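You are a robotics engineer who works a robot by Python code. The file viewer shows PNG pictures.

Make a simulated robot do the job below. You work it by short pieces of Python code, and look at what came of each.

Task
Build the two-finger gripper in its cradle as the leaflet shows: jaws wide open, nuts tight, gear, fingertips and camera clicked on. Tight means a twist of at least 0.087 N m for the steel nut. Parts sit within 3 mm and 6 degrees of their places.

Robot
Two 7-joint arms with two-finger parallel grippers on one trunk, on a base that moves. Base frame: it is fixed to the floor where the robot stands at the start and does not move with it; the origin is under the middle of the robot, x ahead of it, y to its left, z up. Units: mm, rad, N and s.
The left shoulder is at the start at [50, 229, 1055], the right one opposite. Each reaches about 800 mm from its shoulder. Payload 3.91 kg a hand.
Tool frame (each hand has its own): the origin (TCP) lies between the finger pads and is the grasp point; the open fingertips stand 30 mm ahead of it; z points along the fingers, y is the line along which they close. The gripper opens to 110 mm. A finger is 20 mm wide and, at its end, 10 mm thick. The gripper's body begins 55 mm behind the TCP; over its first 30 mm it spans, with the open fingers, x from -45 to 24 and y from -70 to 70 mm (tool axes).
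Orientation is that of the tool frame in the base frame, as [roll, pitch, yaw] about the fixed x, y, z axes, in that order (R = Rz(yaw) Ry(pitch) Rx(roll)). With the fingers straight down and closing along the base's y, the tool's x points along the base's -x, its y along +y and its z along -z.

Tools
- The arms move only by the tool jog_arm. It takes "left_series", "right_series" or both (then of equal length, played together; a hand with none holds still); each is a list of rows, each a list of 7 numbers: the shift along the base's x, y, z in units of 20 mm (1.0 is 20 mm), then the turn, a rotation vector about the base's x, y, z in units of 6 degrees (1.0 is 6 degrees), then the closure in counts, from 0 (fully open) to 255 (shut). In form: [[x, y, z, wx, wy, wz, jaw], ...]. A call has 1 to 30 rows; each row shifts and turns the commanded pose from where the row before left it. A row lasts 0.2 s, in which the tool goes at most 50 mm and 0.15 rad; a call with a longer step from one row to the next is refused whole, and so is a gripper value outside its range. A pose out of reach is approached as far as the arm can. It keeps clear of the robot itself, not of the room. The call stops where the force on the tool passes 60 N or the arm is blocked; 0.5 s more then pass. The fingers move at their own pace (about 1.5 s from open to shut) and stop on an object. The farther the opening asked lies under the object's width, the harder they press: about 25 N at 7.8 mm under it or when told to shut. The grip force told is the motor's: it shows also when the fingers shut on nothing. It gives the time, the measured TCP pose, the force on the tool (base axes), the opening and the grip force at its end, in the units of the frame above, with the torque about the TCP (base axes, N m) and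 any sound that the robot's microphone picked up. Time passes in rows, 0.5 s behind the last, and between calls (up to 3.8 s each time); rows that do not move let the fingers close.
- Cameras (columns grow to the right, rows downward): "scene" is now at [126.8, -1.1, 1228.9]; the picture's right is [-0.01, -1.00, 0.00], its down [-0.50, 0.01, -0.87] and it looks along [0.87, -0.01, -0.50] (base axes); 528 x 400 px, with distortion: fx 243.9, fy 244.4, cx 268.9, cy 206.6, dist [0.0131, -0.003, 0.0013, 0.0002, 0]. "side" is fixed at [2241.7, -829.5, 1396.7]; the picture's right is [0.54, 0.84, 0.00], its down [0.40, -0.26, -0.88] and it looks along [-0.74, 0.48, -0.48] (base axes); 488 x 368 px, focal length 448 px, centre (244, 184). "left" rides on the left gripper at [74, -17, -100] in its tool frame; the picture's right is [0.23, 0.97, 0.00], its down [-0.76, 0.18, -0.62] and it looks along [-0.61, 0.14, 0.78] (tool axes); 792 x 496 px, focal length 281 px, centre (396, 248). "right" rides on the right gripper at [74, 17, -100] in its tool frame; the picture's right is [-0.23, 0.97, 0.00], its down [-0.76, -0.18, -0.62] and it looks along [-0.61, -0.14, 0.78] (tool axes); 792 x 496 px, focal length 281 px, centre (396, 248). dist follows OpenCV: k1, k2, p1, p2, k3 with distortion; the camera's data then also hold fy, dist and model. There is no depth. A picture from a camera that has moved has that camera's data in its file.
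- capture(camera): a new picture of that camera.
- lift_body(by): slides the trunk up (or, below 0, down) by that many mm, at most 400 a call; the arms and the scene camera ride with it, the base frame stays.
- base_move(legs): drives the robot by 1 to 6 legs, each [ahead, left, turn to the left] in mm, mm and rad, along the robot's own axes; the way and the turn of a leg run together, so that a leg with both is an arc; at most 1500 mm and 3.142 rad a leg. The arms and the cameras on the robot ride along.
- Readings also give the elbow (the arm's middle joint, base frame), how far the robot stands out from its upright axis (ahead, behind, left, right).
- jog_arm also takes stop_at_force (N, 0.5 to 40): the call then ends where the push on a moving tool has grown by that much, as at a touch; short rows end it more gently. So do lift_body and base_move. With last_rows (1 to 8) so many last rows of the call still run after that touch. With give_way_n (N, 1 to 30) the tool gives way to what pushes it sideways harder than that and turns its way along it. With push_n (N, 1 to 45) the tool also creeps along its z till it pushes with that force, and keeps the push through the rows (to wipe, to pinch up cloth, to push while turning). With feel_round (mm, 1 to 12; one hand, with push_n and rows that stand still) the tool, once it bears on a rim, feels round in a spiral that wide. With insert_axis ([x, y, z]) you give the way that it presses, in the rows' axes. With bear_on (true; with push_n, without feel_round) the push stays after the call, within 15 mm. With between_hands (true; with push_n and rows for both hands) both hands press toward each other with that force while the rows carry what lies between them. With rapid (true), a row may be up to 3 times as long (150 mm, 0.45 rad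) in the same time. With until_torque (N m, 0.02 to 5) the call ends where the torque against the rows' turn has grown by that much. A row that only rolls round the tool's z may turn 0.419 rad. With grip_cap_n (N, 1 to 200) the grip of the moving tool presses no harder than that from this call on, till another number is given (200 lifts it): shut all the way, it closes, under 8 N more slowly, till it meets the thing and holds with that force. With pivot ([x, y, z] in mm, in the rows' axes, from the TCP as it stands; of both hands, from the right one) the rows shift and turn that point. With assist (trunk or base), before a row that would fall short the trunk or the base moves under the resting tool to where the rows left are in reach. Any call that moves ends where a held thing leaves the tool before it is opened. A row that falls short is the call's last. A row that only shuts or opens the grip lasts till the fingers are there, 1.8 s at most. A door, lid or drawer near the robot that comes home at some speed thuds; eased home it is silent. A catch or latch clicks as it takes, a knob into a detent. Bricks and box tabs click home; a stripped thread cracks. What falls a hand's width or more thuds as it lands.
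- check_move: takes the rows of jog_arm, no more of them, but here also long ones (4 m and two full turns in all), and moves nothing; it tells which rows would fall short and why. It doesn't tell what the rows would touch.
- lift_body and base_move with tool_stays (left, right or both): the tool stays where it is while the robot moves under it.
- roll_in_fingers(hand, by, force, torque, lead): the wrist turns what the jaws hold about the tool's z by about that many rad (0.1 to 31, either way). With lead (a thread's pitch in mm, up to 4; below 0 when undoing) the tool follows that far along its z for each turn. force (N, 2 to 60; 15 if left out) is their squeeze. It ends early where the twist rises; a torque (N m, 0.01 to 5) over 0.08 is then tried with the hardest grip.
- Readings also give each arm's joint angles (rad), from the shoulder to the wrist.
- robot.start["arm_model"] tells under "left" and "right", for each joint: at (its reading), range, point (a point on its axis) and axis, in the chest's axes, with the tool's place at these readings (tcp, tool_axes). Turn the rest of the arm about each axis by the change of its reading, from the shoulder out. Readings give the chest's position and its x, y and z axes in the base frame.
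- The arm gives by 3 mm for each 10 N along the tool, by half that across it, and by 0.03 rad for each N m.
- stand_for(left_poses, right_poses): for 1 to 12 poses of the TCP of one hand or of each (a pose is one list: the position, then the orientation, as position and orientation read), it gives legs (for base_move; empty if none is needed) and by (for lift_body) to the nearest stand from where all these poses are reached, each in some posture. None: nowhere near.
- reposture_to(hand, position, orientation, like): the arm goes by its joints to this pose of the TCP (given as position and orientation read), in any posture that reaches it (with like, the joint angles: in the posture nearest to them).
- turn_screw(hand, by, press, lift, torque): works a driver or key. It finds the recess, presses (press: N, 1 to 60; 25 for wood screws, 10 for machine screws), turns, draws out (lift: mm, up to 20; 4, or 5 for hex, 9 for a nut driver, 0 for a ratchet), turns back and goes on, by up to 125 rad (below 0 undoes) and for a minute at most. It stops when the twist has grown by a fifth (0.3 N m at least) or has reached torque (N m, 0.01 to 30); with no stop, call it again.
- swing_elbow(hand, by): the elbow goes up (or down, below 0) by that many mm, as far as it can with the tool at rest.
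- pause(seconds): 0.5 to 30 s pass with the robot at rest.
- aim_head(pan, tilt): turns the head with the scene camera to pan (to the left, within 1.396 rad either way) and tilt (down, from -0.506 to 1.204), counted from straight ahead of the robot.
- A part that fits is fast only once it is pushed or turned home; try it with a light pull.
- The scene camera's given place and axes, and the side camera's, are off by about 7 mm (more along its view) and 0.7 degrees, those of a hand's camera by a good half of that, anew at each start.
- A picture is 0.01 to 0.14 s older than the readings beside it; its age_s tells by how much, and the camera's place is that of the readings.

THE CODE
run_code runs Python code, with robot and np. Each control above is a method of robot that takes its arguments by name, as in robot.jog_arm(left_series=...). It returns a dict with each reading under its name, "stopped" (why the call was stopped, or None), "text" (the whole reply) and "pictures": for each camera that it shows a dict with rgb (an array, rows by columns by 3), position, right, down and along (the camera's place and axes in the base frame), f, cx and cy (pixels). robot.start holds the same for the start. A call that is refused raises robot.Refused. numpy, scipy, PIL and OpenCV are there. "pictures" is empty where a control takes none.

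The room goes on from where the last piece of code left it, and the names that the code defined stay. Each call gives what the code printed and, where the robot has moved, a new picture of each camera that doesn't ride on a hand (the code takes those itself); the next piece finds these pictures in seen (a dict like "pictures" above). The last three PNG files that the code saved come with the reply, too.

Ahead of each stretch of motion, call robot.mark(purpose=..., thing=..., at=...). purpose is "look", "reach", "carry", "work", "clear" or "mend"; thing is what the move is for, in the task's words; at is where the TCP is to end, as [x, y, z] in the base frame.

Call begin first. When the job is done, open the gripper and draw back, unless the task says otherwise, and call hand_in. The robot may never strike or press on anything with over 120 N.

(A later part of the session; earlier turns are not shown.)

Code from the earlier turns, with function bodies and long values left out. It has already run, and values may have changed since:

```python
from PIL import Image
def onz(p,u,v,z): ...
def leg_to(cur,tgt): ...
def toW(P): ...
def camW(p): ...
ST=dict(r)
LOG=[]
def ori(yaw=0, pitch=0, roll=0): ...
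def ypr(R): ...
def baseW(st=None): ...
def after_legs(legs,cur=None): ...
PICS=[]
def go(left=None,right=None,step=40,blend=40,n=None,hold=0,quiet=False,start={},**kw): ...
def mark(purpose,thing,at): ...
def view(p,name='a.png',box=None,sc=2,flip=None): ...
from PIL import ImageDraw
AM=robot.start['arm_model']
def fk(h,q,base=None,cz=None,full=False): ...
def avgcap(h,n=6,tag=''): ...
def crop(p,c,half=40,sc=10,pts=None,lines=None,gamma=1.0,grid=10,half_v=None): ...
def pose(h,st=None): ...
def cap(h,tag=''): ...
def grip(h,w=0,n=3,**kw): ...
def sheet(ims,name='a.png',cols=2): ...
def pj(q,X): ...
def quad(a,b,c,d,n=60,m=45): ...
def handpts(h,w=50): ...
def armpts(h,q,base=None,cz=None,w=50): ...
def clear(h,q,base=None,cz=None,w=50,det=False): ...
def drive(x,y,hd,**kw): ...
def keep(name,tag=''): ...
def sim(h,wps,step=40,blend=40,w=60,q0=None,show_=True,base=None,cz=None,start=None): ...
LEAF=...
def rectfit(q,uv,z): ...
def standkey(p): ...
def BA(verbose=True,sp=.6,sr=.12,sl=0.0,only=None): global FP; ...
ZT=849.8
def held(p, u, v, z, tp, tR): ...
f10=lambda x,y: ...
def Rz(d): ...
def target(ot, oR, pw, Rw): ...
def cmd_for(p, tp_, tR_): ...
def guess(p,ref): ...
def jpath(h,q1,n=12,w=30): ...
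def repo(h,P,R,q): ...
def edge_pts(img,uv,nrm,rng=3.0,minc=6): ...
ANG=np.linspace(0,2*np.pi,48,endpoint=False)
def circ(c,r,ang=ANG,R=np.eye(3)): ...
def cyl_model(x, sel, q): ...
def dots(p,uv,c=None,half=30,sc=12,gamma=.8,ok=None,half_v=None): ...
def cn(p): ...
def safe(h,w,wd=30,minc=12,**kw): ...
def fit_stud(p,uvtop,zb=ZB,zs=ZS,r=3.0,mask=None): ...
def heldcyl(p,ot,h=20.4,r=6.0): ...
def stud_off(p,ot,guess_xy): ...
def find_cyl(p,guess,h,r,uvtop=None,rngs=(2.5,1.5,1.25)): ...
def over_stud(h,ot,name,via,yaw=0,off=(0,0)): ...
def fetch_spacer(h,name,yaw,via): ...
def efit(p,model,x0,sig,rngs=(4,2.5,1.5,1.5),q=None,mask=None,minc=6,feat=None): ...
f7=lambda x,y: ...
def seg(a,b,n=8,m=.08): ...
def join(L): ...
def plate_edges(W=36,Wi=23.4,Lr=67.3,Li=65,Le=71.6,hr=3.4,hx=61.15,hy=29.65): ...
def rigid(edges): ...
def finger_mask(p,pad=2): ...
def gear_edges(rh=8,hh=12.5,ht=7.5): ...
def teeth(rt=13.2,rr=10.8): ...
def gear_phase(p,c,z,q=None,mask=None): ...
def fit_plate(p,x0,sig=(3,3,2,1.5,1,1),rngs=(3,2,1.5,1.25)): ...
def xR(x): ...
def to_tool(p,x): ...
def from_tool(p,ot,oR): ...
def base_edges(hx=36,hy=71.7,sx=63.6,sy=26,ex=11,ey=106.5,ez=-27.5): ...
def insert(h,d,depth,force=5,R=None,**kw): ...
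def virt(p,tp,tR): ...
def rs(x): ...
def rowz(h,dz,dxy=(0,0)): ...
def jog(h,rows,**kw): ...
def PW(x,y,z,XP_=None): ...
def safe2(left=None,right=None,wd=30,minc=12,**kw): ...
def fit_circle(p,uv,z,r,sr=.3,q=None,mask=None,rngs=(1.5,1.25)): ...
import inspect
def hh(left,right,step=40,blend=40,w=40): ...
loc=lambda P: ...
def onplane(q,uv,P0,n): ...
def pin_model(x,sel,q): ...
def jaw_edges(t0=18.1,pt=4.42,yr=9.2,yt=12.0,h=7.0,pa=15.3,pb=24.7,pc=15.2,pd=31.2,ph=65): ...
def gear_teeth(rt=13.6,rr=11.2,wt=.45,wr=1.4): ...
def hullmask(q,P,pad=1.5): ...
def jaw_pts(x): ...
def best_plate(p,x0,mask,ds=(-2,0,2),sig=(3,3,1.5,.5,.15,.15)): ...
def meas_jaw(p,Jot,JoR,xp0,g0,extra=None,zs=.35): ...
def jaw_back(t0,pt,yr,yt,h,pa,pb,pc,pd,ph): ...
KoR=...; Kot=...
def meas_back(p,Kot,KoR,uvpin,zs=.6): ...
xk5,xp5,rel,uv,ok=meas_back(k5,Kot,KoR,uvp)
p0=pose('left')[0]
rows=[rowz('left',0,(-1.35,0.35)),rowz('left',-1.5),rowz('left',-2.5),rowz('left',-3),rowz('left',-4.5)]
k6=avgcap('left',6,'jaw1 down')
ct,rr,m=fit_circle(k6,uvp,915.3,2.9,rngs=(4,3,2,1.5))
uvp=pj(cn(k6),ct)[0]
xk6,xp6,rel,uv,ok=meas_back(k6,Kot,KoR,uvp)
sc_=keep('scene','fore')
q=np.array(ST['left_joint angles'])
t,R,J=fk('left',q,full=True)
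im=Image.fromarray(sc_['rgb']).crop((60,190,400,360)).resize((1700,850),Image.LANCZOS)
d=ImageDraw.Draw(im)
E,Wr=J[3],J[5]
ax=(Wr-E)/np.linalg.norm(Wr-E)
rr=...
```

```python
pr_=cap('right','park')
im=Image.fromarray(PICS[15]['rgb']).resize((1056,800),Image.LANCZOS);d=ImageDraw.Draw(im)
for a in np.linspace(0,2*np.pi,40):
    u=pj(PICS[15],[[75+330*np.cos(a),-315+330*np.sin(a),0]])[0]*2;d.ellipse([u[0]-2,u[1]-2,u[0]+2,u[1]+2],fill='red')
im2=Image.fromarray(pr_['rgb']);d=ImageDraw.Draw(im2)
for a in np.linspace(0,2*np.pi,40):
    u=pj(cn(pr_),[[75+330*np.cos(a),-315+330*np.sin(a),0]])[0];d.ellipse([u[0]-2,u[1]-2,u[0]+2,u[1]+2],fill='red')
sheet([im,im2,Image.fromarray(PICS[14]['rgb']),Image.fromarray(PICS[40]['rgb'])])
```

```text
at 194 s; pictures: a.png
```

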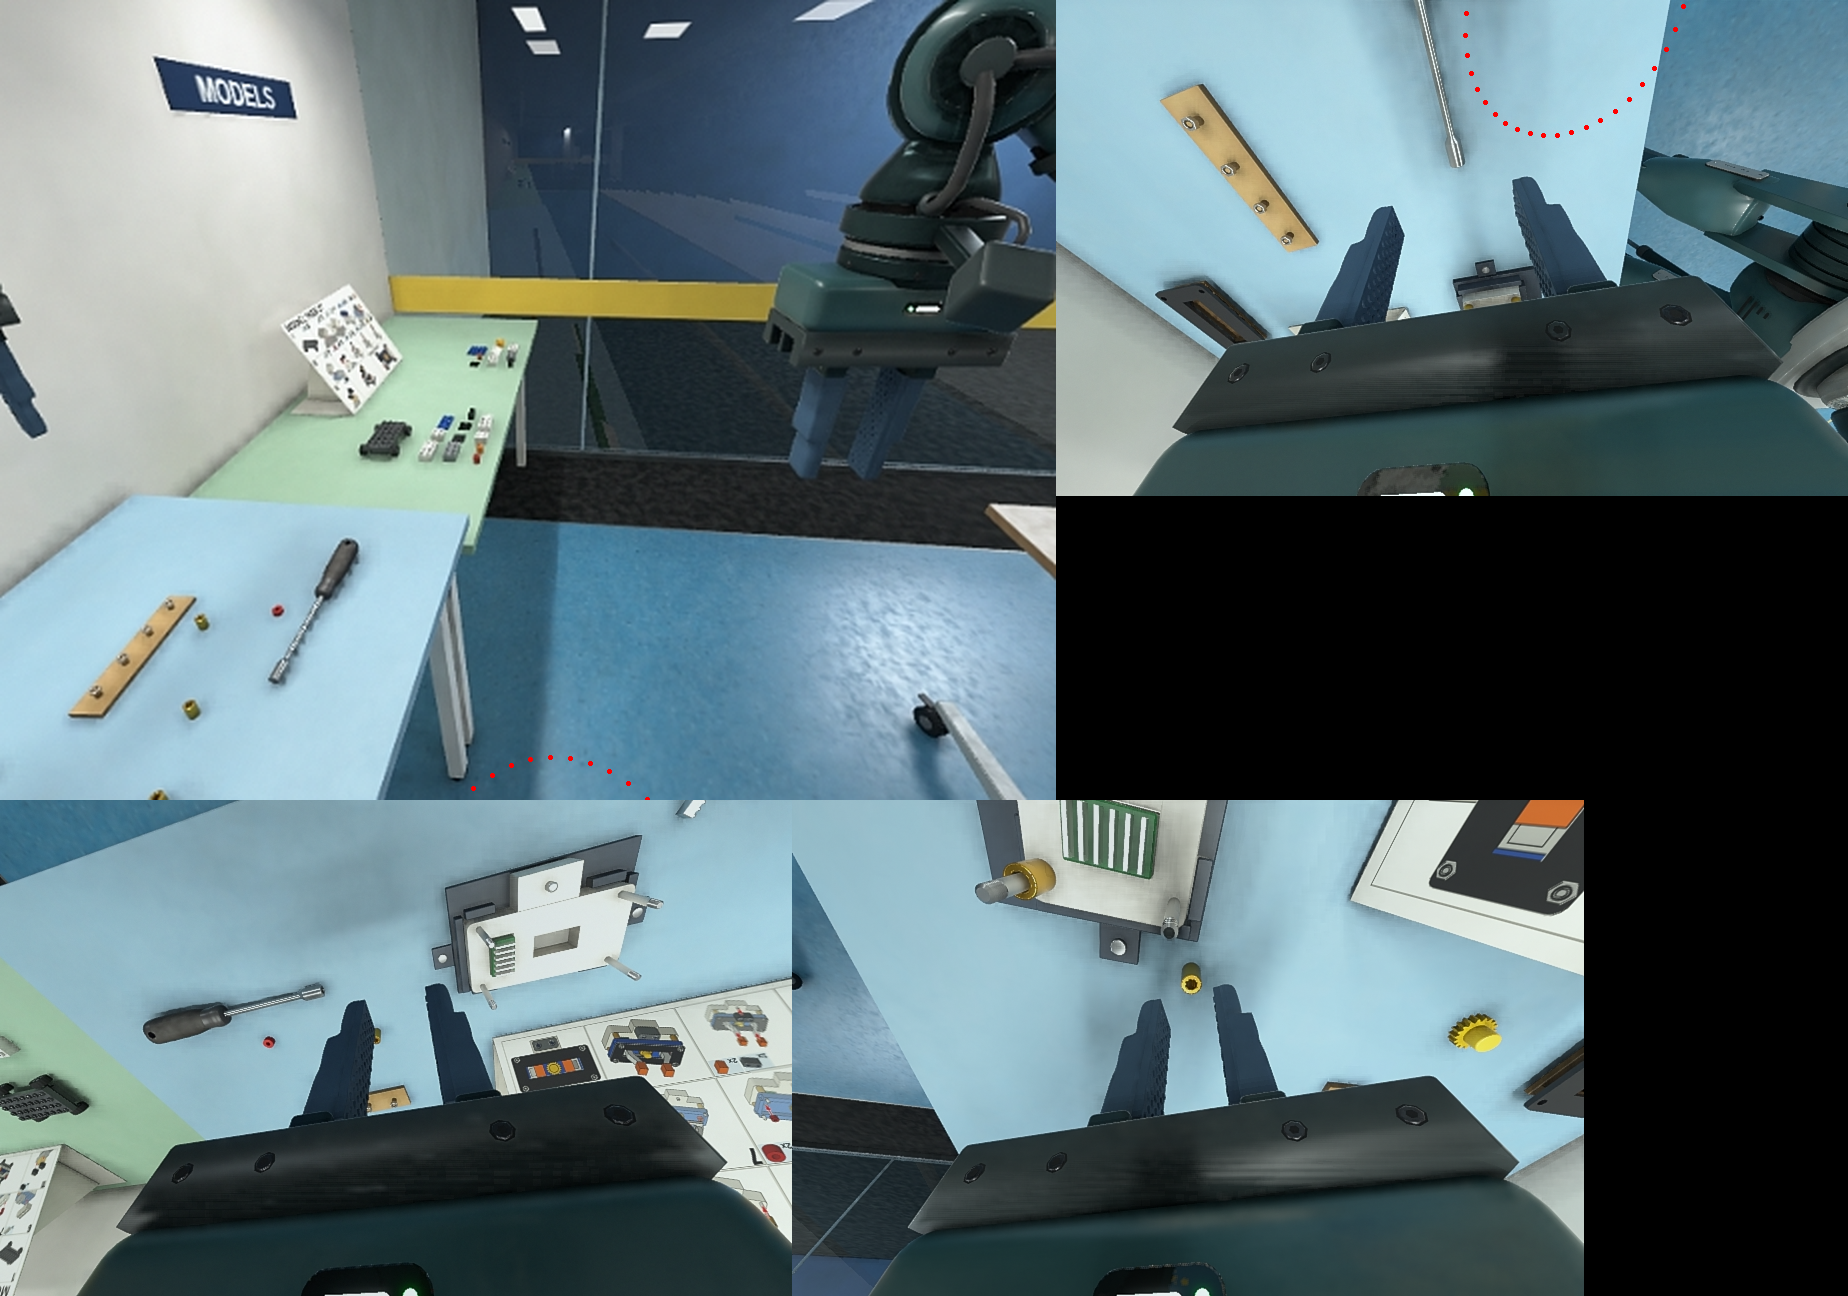

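```python
p=PICS[15]
print('leg',onz(p,229,390,0),'castor',onz(p,465,367,0),'corner',[onz(p,493.5,254,z).round(0) for z in(750,850,950)],'blue corner',onz(p,234,258,ZT))
NB=np.array([75,-315,np.radians(70)]);cur=baseW()
def ride(P,R,frm,to):
    M=Rz(np.degrees(to[2]-frm[2]));return M@(np.array(P,float)-[frm[0],frm[1],0])+[to[0],to[1],0],M@R
Pr,Rr=ride((815,-185,1000),ori(-89.4),NB,cur);print(Pr,ypr(Rr))
pR,_=pose('right');pL,RL0=pose('left')
wr=[((420,-480,1015),ori(142),75),(Pr,Rr,90)]
wl=[(pL+[0,0,62],RL0,30),((390,100,1045),ori(90),40),((360,210,1050),ori(85),50)]
qr=sim('right',wr,show_=True);ql=sim('left',wl,blend=30,show_=True)
leg=leg_to(cur,NB);print(leg)
for u in np.linspace(0,1,9):
    b=after_legs([np.array(leg)*u]);Jl=fk('left',ql,b,None,True);Jr=fk('right',qr,b,None,True)
    print(b.round(1),'L',Jl[0].round(0),Jl[2][3].round(0),round(clear('left',ql,b)),'R',Jr[0].round(0),Jr[2][3].round(0),clear('right',qr,b,None,90,True))
```

```text
leg [ 348.64 -568.29    0.  ] castor [-929.9  -801.99    0.  ] corner [array([-799., -861.,  750.]), array([-673., -733.,  850.]), array([-547., -605.,  950.])] blue corner [ 273.47 -620.46  849.8 ]
[ 335.59 -617.71 1000.  ] [-165.07   -0.      0.  ]
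0 [ 449. -336. 1019.] [ 1.84  1.13 -1.91  1.71 -1.47  1.46  1.99] 0.0 [237.0, 316.0, 408.0] [ 173. -451. 1240.]
1 [ 447. -346. 1019.] [ 1.84  1.15 -1.91  1.7  -1.47  1.46  1.9 ] 0.0 [245.0, 324.0, 408.0] [ 167. -453. 1238.]
2 [ 444. -363. 1018.] [ 1.84  1.17 -1.91  1.68 -1.48  1.47  1.75] 0.0 [257.0, 336.0, 409.0] [ 159. -456. 1236.]
3 [ 439. -384. 1018.] [ 1.85  1.21 -1.92  1.65 -1.48  1.48  1.56] 0.0 [275.0, 354.0, 412.0] [ 149. -460. 1234.]
4 [ 435. -406. 1017.] [ 1.85  1.24 -1.92  1.61 -1.49  1.48  1.36] 0.0 [294.0, 371.0, 416.0] [ 141. -463. 1232.]
5 [ 431. -428. 1016.] [ 1.85  1.27 -1.92  1.57 -1.49  1.49  1.17] 0.0 [315.0, 389.0, 422.0] [ 133. -465. 1229.]
6 [ 426. -449. 1016.] [ 1.85  1.29 -1.92  1.53 -1.49  1.49  0.97] 0.0 [336.0, 408.0, 429.0] [ 127. -467. 1228.]
7 [ 421. -471. 1015.] [ 1.84  1.31 -1.92  1.48 -1.49  1.5   0.77] 0.0 [360.0, 426.0, 438.0] [ 121. -468. 1226.]
8 [ 413. -491. 1014.] [ 1.84  1.33 -1.92  1.44 -1.5   1.5   0.58] 0.0 [385.0, 446.0, 439.0] [ 113. -470. 1224.]
9 [ 401. -511. 1012.] [ 1.84  1.37 -1.92  1.41 -1.5   1.5   0.39] 0.0 [404.0, 467.0, 443.0] [ 104. -472. 1221.]
10 [ 389. -530. 1010.] [ 1.84  1.4  -1.92  1.38 -1.51  1.5   0.2 ] 0.0 [422.0, 488.0, 448.0] [  95. -473. 1219.]
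11 [ 377. -550. 1007.] [ 1.84  1.42 -1.92  1.34 -1.51  1.5   0.01] 0.0 [441.0, 509.0, 454.0] [  87. -474. 1217.]
12 [ 365. -569. 1005.] [ 1.84  1.45 -1.92  1.3  -1.52  1.5  -0.19] 0.0 [463.0, 530.0, 462.0] [  80. -475. 1215.]
13 [ 353. -589. 1003.] [ 1.84  1.46 -1.92  1.25 -1.52  1.5  -0.39] 0.0 [485.0, 551.0, 471.0] [  76. -475. 1213.]
14 [ 345. -603. 1002.] [ 1.84  1.47 -1.92  1.2  -1.51  1.5  -0.54] 0.0 [503.0, 567.0, 479.0] [  73. -476. 1212.]
15 [ 339. -613. 1001.] [ 1.83  1.47 -1.93  1.17 -1.51  1.5  -0.64] 0.0 [516.0, 572.0, 485.0] [  72. -476. 1212.]
16 [ 336. -618. 1000.] [ 1.83  1.48 -1.93  1.15 -1.51  1.49 -0.69] 0.0 [522.0, 572.0, 488.0] [  71. -476. 1212.]
0 [445. -92. 970.] [ 1.42 -0.12 -1.53  1.26 -1.74  1.58 -0.09] 0.0 [113.0, 216.0, 412.0] [ 394.  205. 1160.]
1 [445. -92. 989.] [ 1.45 -0.12 -1.5   1.26 -1.72  1.61 -0.09] 0.0 [122.0, 225.0, 412.0] [ 395.  205. 1170.]
2 [ 444.  -87. 1013.] [ 1.48 -0.1  -1.47  1.29 -1.69  1.65 -0.08] 0.0 [135.0, 238.0, 414.0] [ 398.  210. 1181.]
3 [ 436.  -61. 1026.] [ 1.5  -0.01 -1.45  1.43 -1.66  1.68 -0.03] 0.0 [148.0, 249.0, 421.0] [ 404.  236. 1185.]
4 [ 426.  -25. 1031.] [ 1.49  0.11 -1.44  1.6  -1.65  1.7   0.02] 0.0 [158.0, 244.0, 432.0] [ 408.  273. 1184.]
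5 [ 416.   11. 1035.] [ 1.49  0.22 -1.42  1.75 -1.63  1.71  0.05] 0.0 [169.0, 243.0, 442.0] [ 408.  309. 1184.]
6 [ 405.   47. 1039.] [ 1.49  0.34 -1.41  1.88 -1.61  1.72  0.07] 0.0 [179.0, 249.0, 453.0] [ 404.  344. 1184.]
7 [ 395.   83. 1043.] [ 1.48  0.45 -1.39  2.   -1.58  1.73  0.07] 0.0 [190.0, 262.0, 463.0] [ 396.  380. 1184.]
8 [ 385.  119. 1046.] [ 1.48  0.58 -1.37  2.11 -1.56  1.74  0.04] 0.0 [199.0, 281.0, 473.0] [ 382.  415. 1185.]
9 [ 375.  155. 1048.] [ 1.47  0.71 -1.35  2.21 -1.54  1.74 -0.01] 0.0 [208.0, 300.0, 481.0] [ 364.  451. 1185.]
10 [ 367.  183. 1049.] [ 1.46  0.81 -1.33  2.28 -1.52  1.74 -0.07] 0.0 [215.0, 314.0, 488.0] [ 345.  478. 1186.]
11 [ 362.  201. 1050.] [ 1.46  0.88 -1.32  2.32 -1.51  1.74 -0.12] 0.0 [219.0, 321.0, 492.0] [ 331.  495. 1187.]
12 [ 360.  210. 1050.] [ 1.46  0.92 -1.31  2.34 -1.5   1.74 -0.14] 0.0 [222.0, 324.0, 494.0] [ 324.  504. 1188.]
[-174.78677127980743, -376.0199159236751, 1.3207304763960308]
[26.5 67.1 -0.1] L [ 360.  210. 1050.] [ 324.  504. 1188.] 226 R [ 336. -618. 1000.] [  71. -476. 1212.] {'hand': np.float64(522.0), 'arm': np.float64(572.0), 'wall': np.float64(488.0)}
[ 3.9 20.5  0.1] L [ 309.  216. 1050.] [ 225.  500. 1188.] 270 R [ 421. -604. 1000.] [ 137. -508. 1212.] {'hand': np.float64(476.0), 'arm': np.float64(531.0), 'wall': np.float64(404.0)}
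[-10.7 -29.1   0.2] L [ 258.  214. 1050.] [ 129.  480. 1188.] 315 R [ 504. -577. 1000.] [ 208. -528. 1212.] {'hand': np.float64(424.0), 'arm': np.float64(472.0), 'wall': np.float64(326.0)}
[-17.  -80.5   0.4] L [ 209.  204. 1050.] [  37.  445. 1188.] 360 R [ 580. -536. 1000.] [ 281. -537. 1212.] {'hand': np.float64(361.0), 'arm': np.float64(409.0), 'wall': np.float64(256.0)}
[ -14.7 -132.3    0.6] L [ 161.  185. 1050.] [ -48.  395. 1188.] 405 R [ 649. -484. 1000.] [ 354. -533. 1212.] {'hand': np.float64(292.0), 'arm': np.float64(341.0), 'wall': np.float64(195.0)}
[  -4.  -182.9    0.7] L [ 117.  159. 1050.] [-123.  332. 1188.] 448 R [ 709. -420. 1000.] [ 425. -518. 1212.] {'hand': np.float64(222.0), 'arm': np.float64(273.0), 'wall': np.float64(142.0)}
[  14.9 -231.1    0.9] L [  78.  126. 1050.] [-187.  257. 1188.] 488 R [ 757. -348. 1000.] [ 494. -491. 1212.] {'hand': np.float64(156.0), 'arm': np.float64(205.0), 'wall': np.float64(94.0)}
[  41.5 -275.5    1.1] L [  45.   87. 1050.] [-238.  172. 1188.] 514 R [ 793. -269. 1000.] [ 556. -453. 1212.] {'hand': np.float64(104.0), 'arm': np.float64(142.0), 'wall': np.float64(61.0)}
[  75.  -315.     1.2] L [  19.   43. 1050.] [-275.   81. 1188.] 535 R [ 815. -185. 1000.] [ 612. -406. 1212.] {'hand': np.float64(43.0), 'arm': np.float64(92.0), 'wall': np.float64(43.0)}
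at 194 s; pictures: none, as the robot has not moved
```

```python
mark('clear','jaw',(360,210,1050))
grip('left',28,1)
pL,RL0=pose('left')
wl=[(pL+[0,0,66],RL0,30),((390,100,1045),ori(90),40),((360,210,1050),ori(85),50)]
if safe2(left=wl,right=wr,blend=30):
    r=go(left=wl,right=wr,blend=30)
    k7=avgcap('left',3,'after jaws');ps=camW(robot.capture(camera='scene')['pictures']['scene'])
    sheet([crop(ps,(312,335),60,8,grid=0),Image.fromarray(k7['rgb'])])
```

```text
left pos [448.  -93.3 960.2] ypr [90.73  0.06 -0.09] F [-0.1 -0.3  1.5] T [-0.03  0.03  0.  ] w 27.8 gf 0.0 elb [ 390.  201. 1154.] q [1.405, -0.117, -1.536, 1.234, -1.745, 1.569, -0.108]
t 194.7 stopped None base [26.5  67.11 -0.1 ] chest z 1205.9 {'left_mean force': [-0.04, 0.18, 0.01], 'right_mean force': [0.32, 0.11, 0.05], "left joints allow a turn about the tool's z of": [2.793, -3.142]}
left min clearance 123 at 0 q [ 1.46  0.92 -1.31  2.34 -1.5   1.74 -0.14]
right min clearance 237 at 0 q [ 1.83  1.48 -1.93  1.15 -1.51  1.49 -0.69]
17 rows: every row is in reach
left pos [ 356.6  210.5 1052.4] ypr [85.   -0.29  0.03] F [ 1.  -0.3  1.2] T [-0.01  0.03  0.  ] w 49.7 gf 0.1 elb [ 317.  508. 1187.] q [1.45, 0.934, -1.297, 2.344, -1.497, 1.742, -0.15]
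right pos [ 335.7 -617.5 1000.4] ypr [-165.16   -0.      0.38] F [-0.1  0.4 -0.3] T [-0.02  0.04  0.01] w 89.7 gf 0.0 elb [  68. -478. 1207.] q [1.738, 1.471, -1.817, 1.159, -1.529, 1.504, -0.677]
t 198.8 stopped None base [26.5  67.11 -0.1 ] chest z 1205.9 {"left joints allow a turn about the tool's z of": [2.793, -3.142], "right joints allow a turn about the tool's z of": [3.665, -2.269]}
at 199 s; pictures: scene, side, a.png
```

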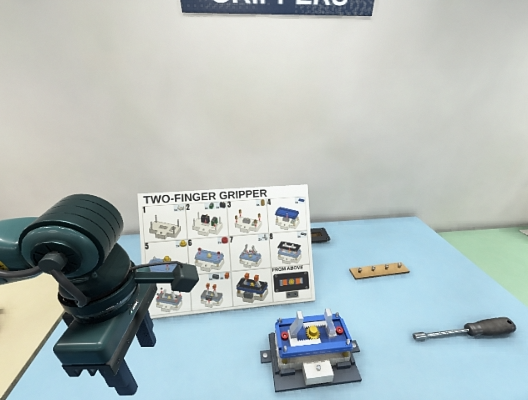

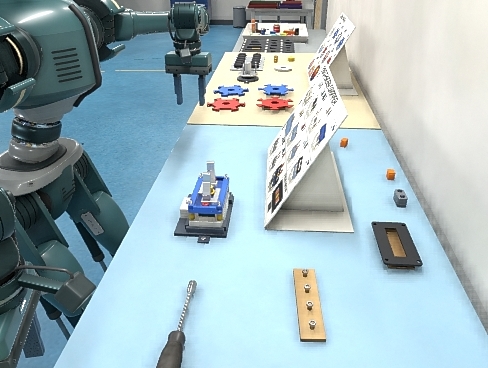

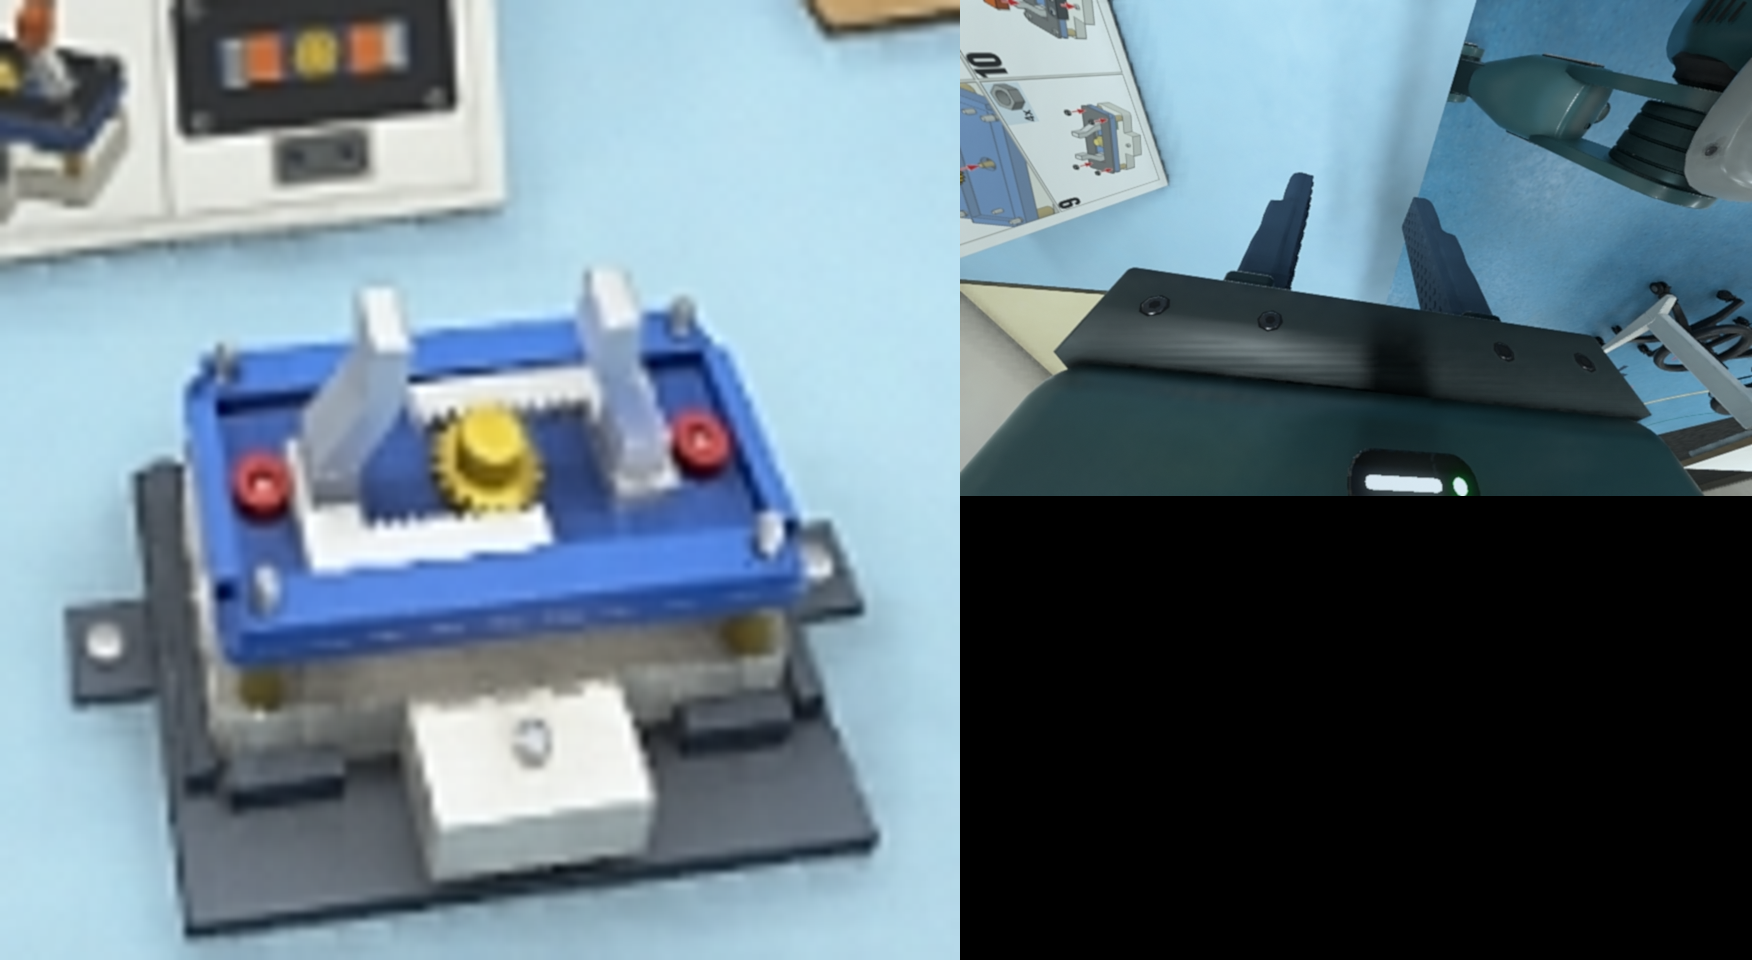

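```python
mark('reach','cover',(815,-185,1000))
r=drive(75,-315,70)
c1=avgcap('right',4,'cover1');view(c1,'a.png',sc=2.2)
```

```text
left pos [  18.2   43.1 1050.5] ypr [159.66  -0.29   0.03] F [-0.8 -0.5  0.7] T [0.04 0.02 0.01] w 49.7 gf 0.0 elb [-278.   82. 1186.] q [1.45, 0.934, -1.297, 2.344, -1.497, 1.742, -0.15]
right pos [ 813.  -195.7 1000.3] ypr [-90.45   0.23   0.32] F [-0.5  0.4  0.6] T [-0.04 -0.02  0.01] w 89.7 gf 0.1 elb [ 608. -415. 1208.] q [1.738, 1.47, -1.817, 1.159, -1.529, 1.504, -0.675]
t 202.8 stopped None base [  68.84 -313.03    1.2 ] chest z 1205.4 {'cut short': 'leg 1'}
[478.0, 295.0, 531.0, 709.0]
at 203 s; pictures: scene, side, a.png
```

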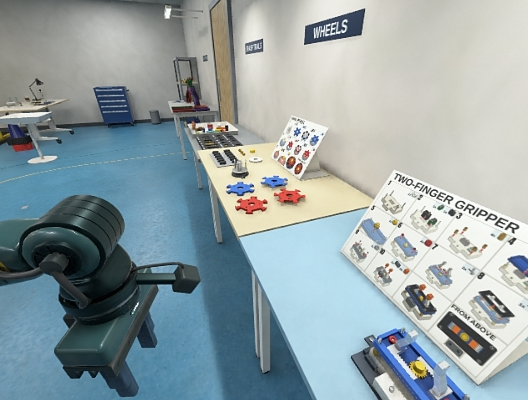

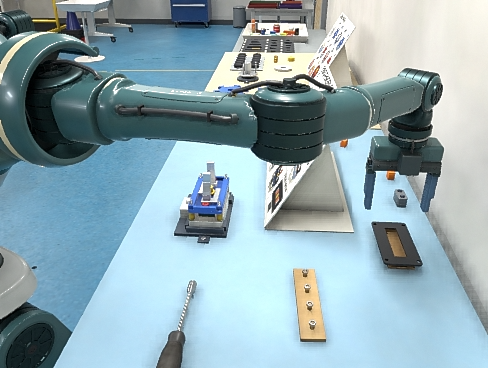

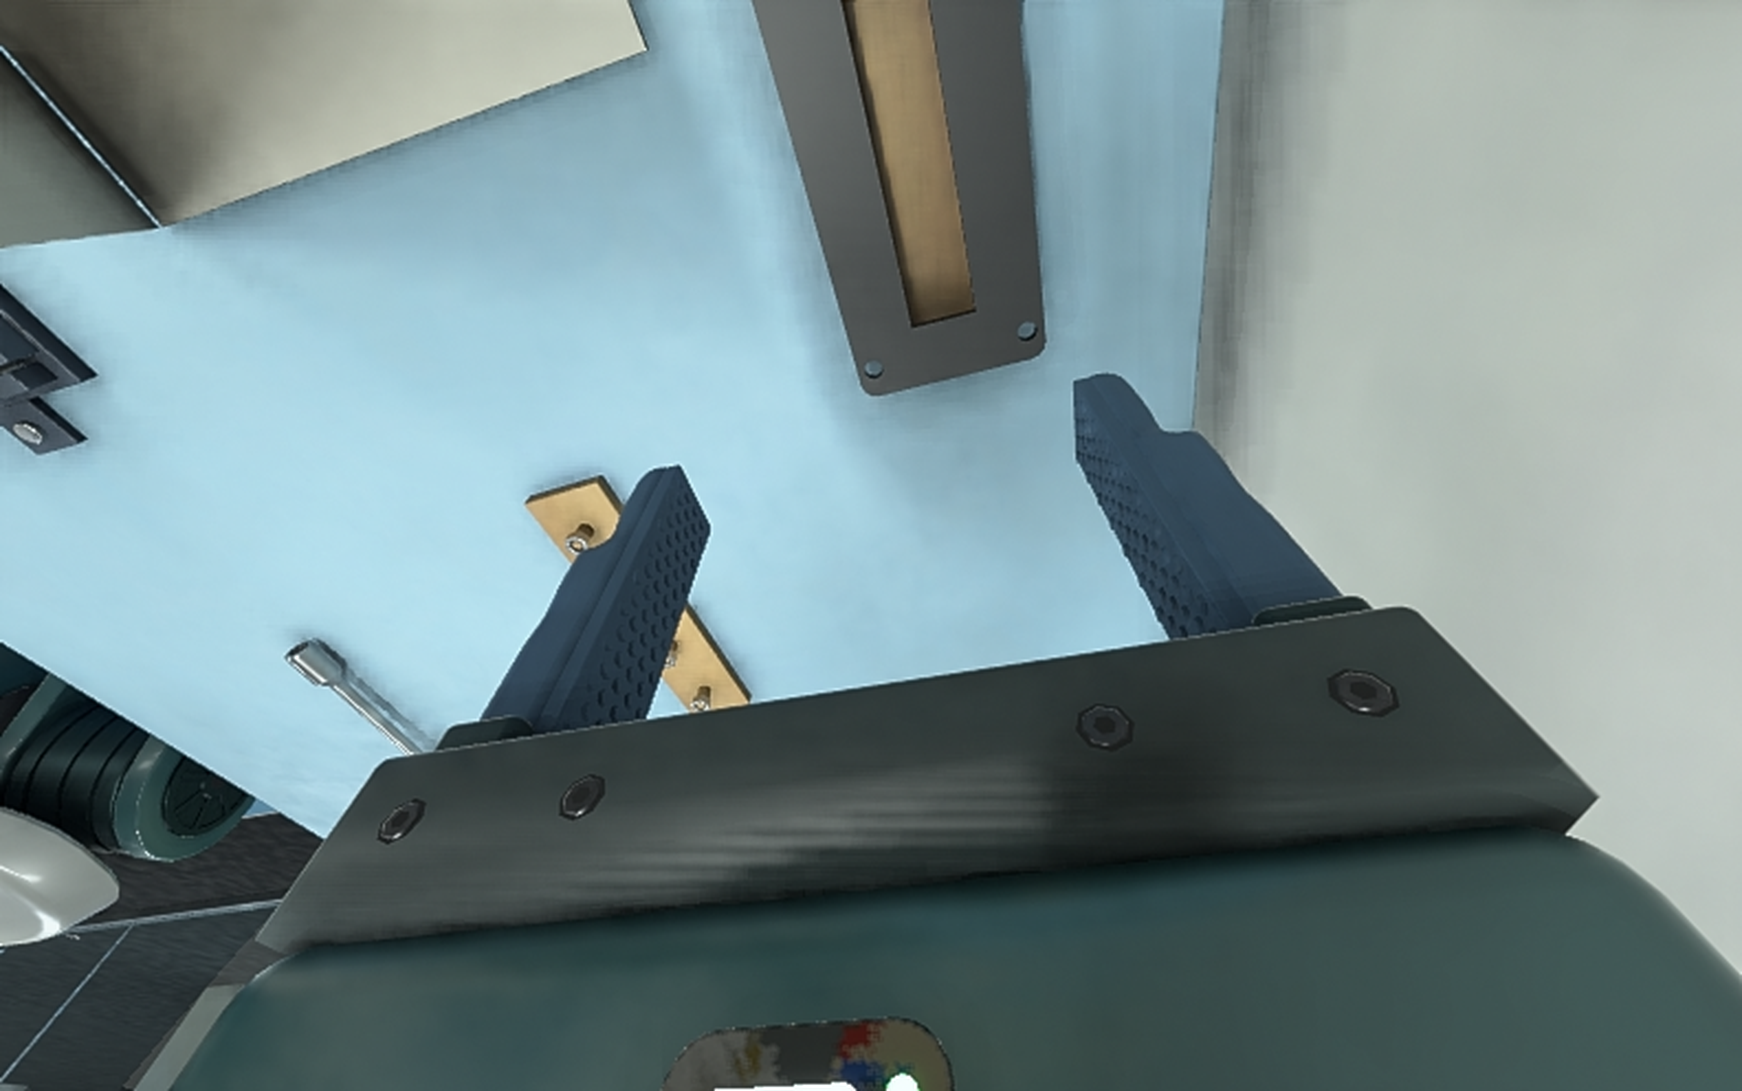

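```python
print(r['text'][-900:])
def cover_edges(W=36,Le=71.6,sx=49.5,sy=12.3,hr=3.4,hx=61.15,hy=29.65):
    L=[]
    for s_ in(-1,1):
        L+=[seg((-Le+6,s_*W,0),(Le-6,s_*W,0),24),seg((s_*Le,-W+6,0),(s_*Le,W-6,0),10),seg((-sx,s_*sy,0),(sx,s_*sy,0),18),seg((s_*sx,-sy,0),(s_*sx,sy,0),6)]
        for t in(-1,1): L+=[circ((s_*hx,t*hy,0),hr,ANG[::4])]
    return join(L)
q=cn(c1);h1=onz(q,397,168,868.5);h2=onz(q,466.5,150,868.5);print(h1,h2,np.linalg.norm(h2-h1))
e=(h2-h1)/np.linalg.norm(h2-h1);c=(h1+h2)/2+61.15*np.array([-e[1],e[0],0]);print(c)
xc,inf=efit(c1,rigid(cover_edges),[*c,np.degrees(np.arctan2(e[1],e[0]))+90,0,0,36,71.6,49.5,12.3,3.4],[2,2,2,1,.1,.1,.3,.5,.5,.5,.3],q=q,rngs=(3,2,1.5,1.25),mask=finger_mask(c1),minc=4)
print(xc.round(2),inf['n'],inf['mad'])
sheet([dots(c1,inf['uv'],c=(415,95),half=85,half_v=95,sc=8,ok=inf['ok'])])
```

```text
1050.5]
left_orientation: [3.141, -0.005, 0.558]
left_contact_force: [-0.1, -0.9, 0.7]
left_torque: [0.01, 0.04, 0.01]
left_gripper_width: 49.7
left_gripper_force: 0.0
left_joint angles: [1.45, 0.934, -1.297, 2.344, -1.497, 1.742, -0.15]
left_elbow: [918.5, -923.3, 1186.5]
right_position: [1805.2, -230.3, 1000.3]
right_orientation: [3.136, 0.004, 2.476]
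right_contact_force: [-0.6, -0.2, 0.6]
right_torque: [-0.01, -0.04, 0.01]
right_gripper_width: 89.7
right_gripper_force: 0.1
right_joint angles: [1.738, 1.47, -1.817, 1.159, -1.529, 1.504, -0.675]
right_elbow: [1853.8, -526.7, 1208.5]
trunk travel left (down, up): [-425.0, 78.0]
robot x, y, heading: [1443.1, -890.9, 2.112]
stands out: [478.0, 295.0, 531.0, 709.0]
chest position: [1446.3, -891.5, 1205.4]
chest axes: [[-0.5187, 0.855, 0.0], [-0.855, -0.5187, -0.0004], [-0.0003, -0.0002, 1.0]]
head pan, tilt: [-0.01, 0.524]
cut short: leg 1
[ 807.76 -216.87  868.5 ] [ 866.55 -215.58  868.5 ] 58.79693910365803
[ 835.81 -155.09  868.5 ]
[ 836.39 -155.08  866.86   90.72   -0.     -0.02   36.27   72.8    49.79   11.87    2.99] 115 0.17
at 203 s; pictures: a.png
```

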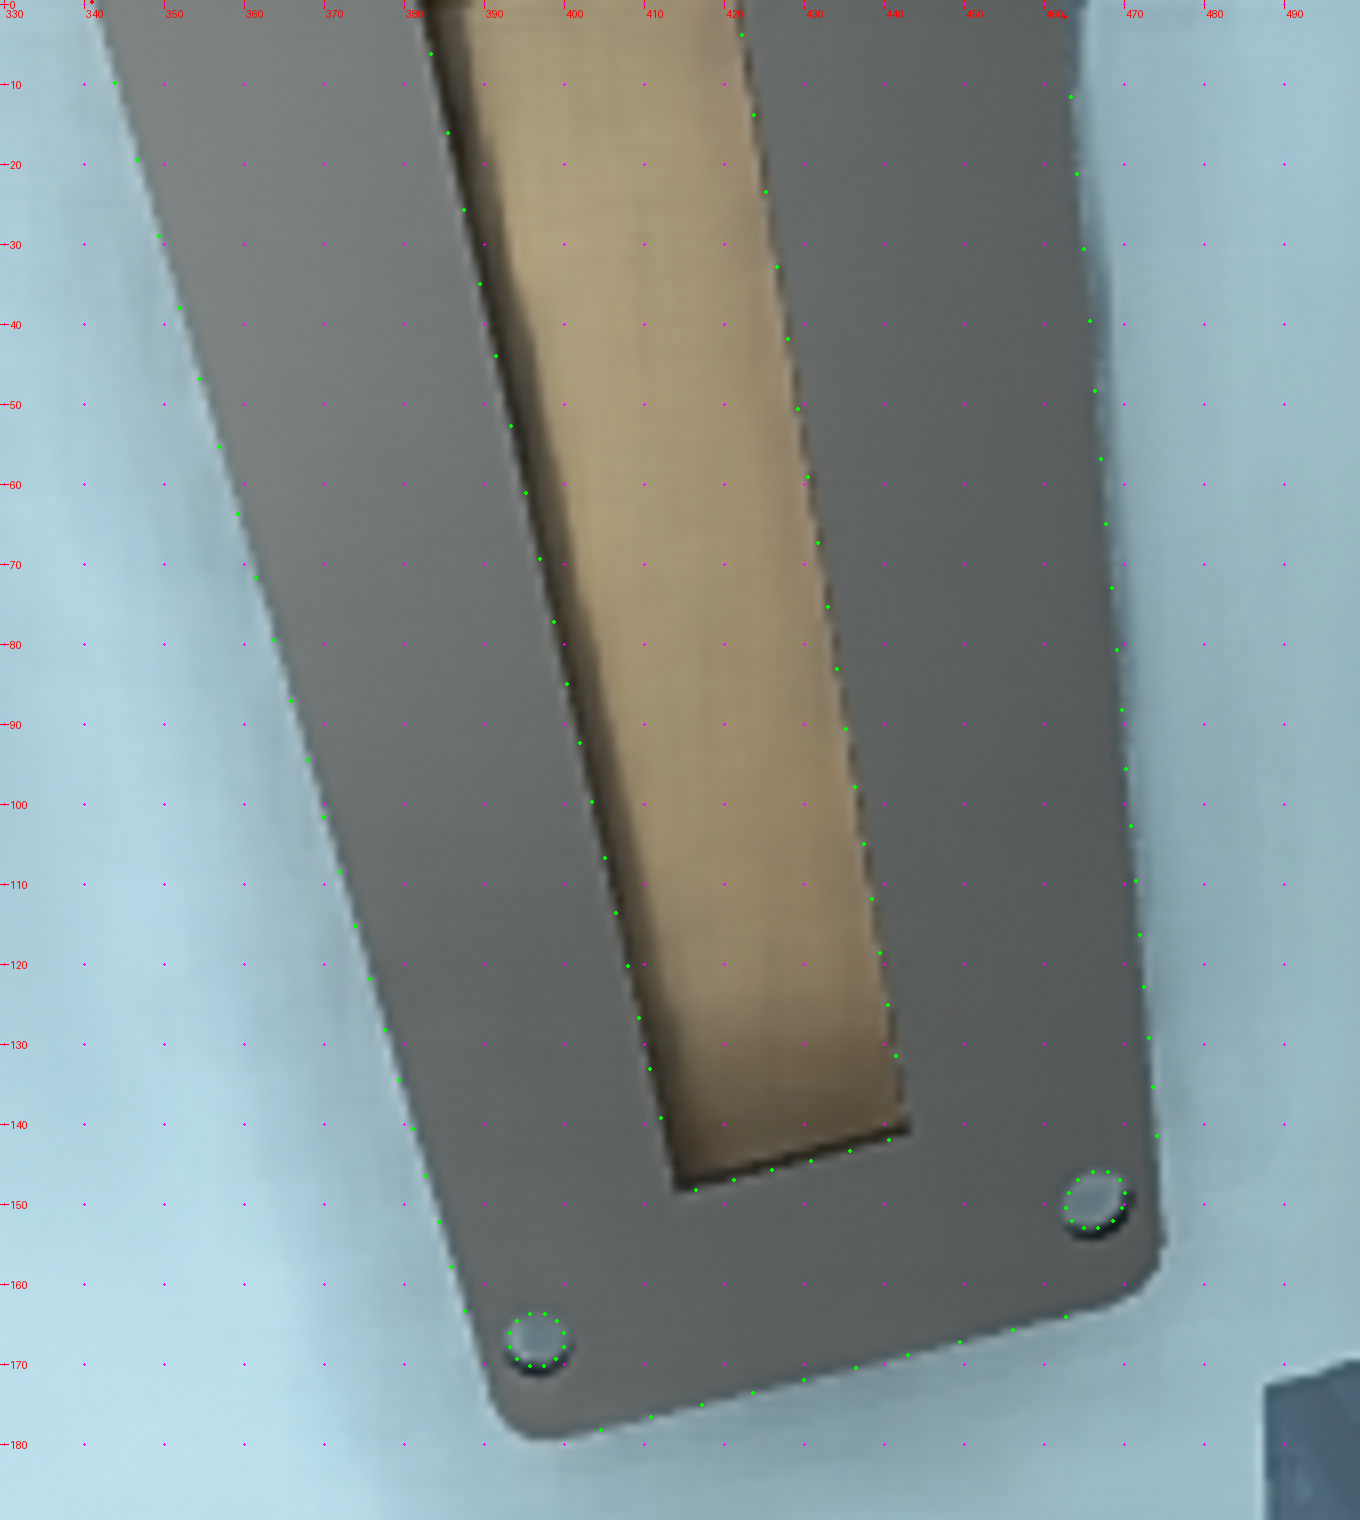

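```python
print(r['text'][:400]);print({k:v for k,v in r.items() if k not in('pictures','text')}.keys())
for l in LOG:
    if 'cut short' in l['text'] or 'leg' in l['text']: print(l['time'],[s for s in l['text'].split('\n') if 'leg' in s or 'cut' in s],baseW(l))
prev=None
for l in LOG:
    b=baseW(l)
    if prev is not None and np.linalg.norm(b[:2]-prev[:2])>5: print(l['time'],prev.round(3),b.round(3))
    prev=b
sd=keep('side','stand3');view(sd,'a.png',sc=3)
```

```text
time: 202.8
left_position: [1130.3, -713.2, 1050.5]
left_orientation: [3.141, -0.005, 0.558]
left_contact_force: [-0.1, -0.9, 0.7]
left_torque: [0.01, 0.04, 0.01]
left_gripper_width: 49.7
left_gripper_force: 0.0
left_joint angles: [1.45, 0.934, -1.297, 2.344, -1.497, 1.742, -0.15]
left_elbow: [918.5, -923.3, 1186.5]
right_position: [1805.2, -230.3, 1000.3]
right_orientation: [3.136, 0.004, 2.476]

dict_keys(['stopped', 'time', 'left_position', 'left_orientation', 'left_contact_force', 'left_torque', 'left_gripper_width', 'left_gripper_force', 'left_joint angles', 'left_elbow', 'right_position', 'right_orientation', 'right_contact_force', 'right_torque', 'right_gripper_width', 'right_gripper_force', 'right_joint angles', 'right_elbow', 'trunk travel left (down, up)', 'robot x, y, heading', 'stands out', 'chest position', 'chest axes', 'head pan, tilt', 'cut short'])
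202.8 ['cut short: leg 1'] [  68.84 -313.03    1.2 ]
36.3 [-0.08 -0.06 -0.  ] [ 74.3  165.7   -1.47]
61.3 [ 74.38 165.76  -1.47] [117.05  54.42  -0.11]
138.4 [117.11  54.34  -0.11] [27.   67.11 -0.1 ]
202.8 [26.5  67.11 -0.1 ] [  68.84 -313.03    1.2 ]
at 203 s; pictures: a.png
```

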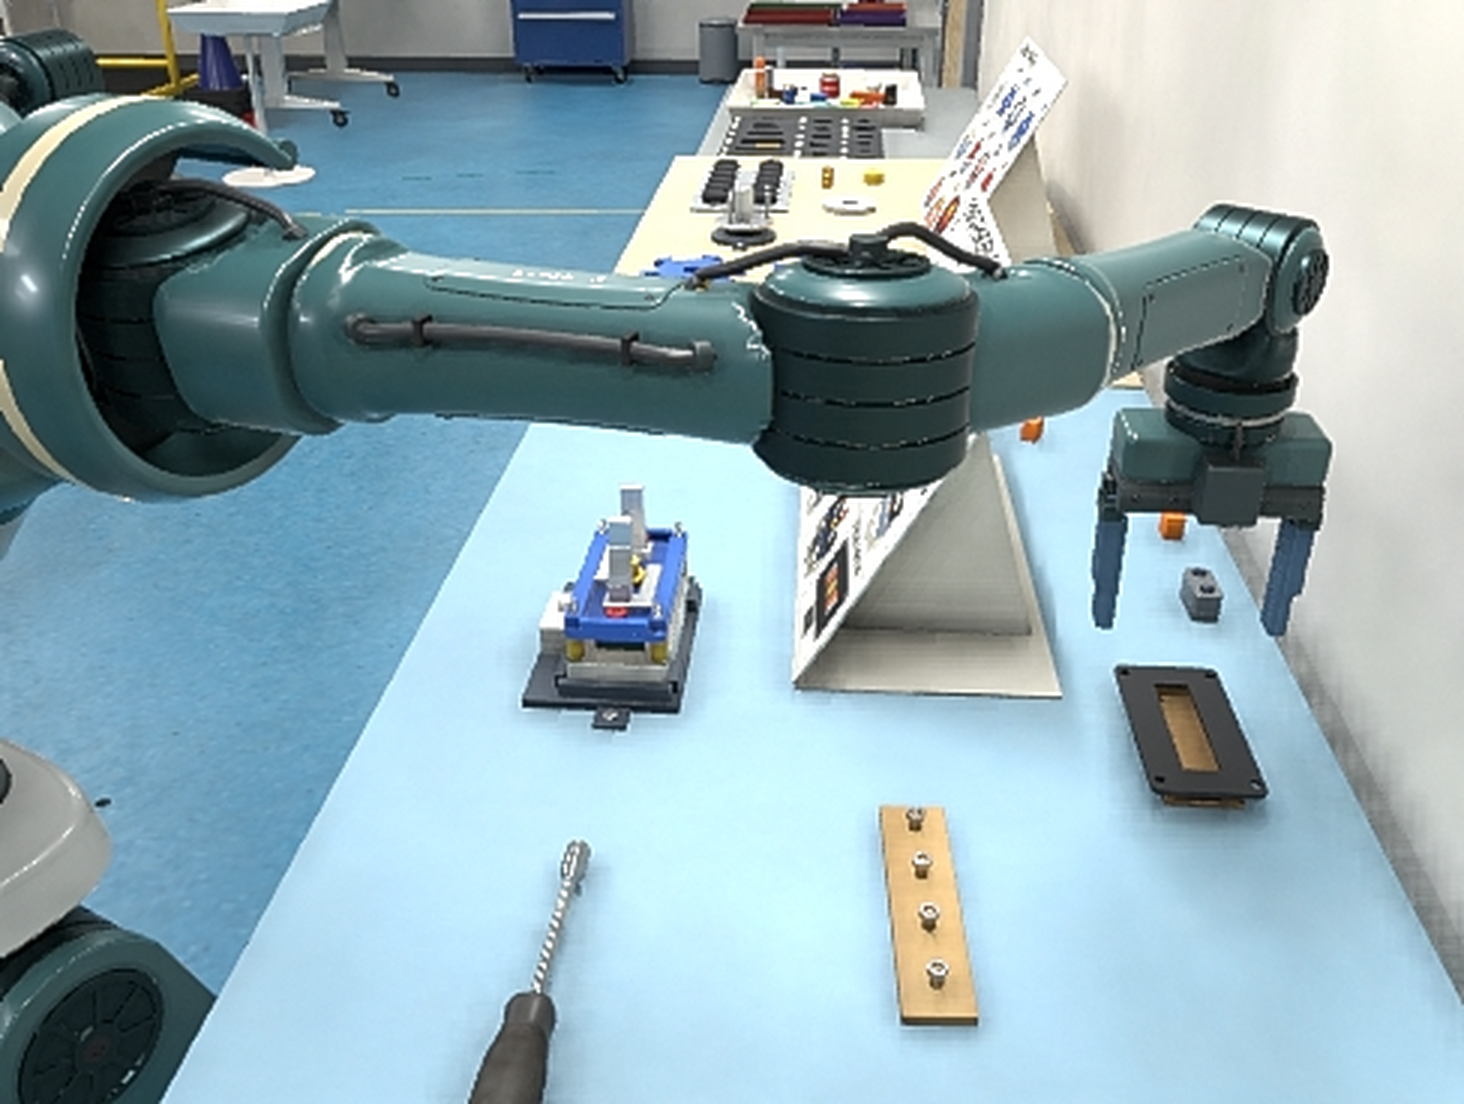

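```python
RC=ori(xc[3]-180);GC=np.array([xc[0],xc[1],890.5])
w=[(GC+[-2,-4,65],RC,90),(GC+[0,0,20],RC,90)]
if safe('right',w,wd=90,step=30,blend=25):
    mark('reach','cover',GC)
    r=go(right=w,step=30,blend=25)
    c2=avgcap('right',4,'cover2')
    xc2,inf=efit(c2,rigid(cover_edges),[*xc[:6],36.2,72,49.6,12,3.3],[2,2,2,1,.1,.1,.1,.5,.5,.5,.3],q=cn(c2),rngs=(5,3,2,1.5,1.25),mask=finger_mask(c2),minc=4)
    print(xc2.round(2),inf['n'],inf['mad'],to_tool(c2,xc2[:6])[0])
    sheet([dots(c2,inf['uv'],c=(400,140),half=130,half_v=140,sc=5,ok=inf['ok'])])
```

```text
5 rows: every row is in reach
min clearance 21 at 4 q [ 1.45  1.21 -1.85  0.78 -1.31  1.27 -0.85]
right pos [ 836.8 -153.8  911.6] ypr [-89.19   0.17   0.02] F [-0.9  0.   0.4] T [ 0.    0.01 -0.01] w 89.7 gf 0.1 elb [ 610. -334. 1183.] q [1.452, 1.201, -1.845, 0.778, -1.323, 1.276, -0.836]
t 204.1 stopped None base [  68.96 -313.19    1.2 ] chest z 1205.4 {"right joints allow a turn about the tool's z of": [3.84, -2.094]}
[ 837.46 -153.99  867.7    90.71   -0.02   -0.07   36.34   72.     49.01   11.77    3.01] 162 0.27 [-0.24  0.33 42.67]
at 204 s; pictures: scene, side, a.png
```

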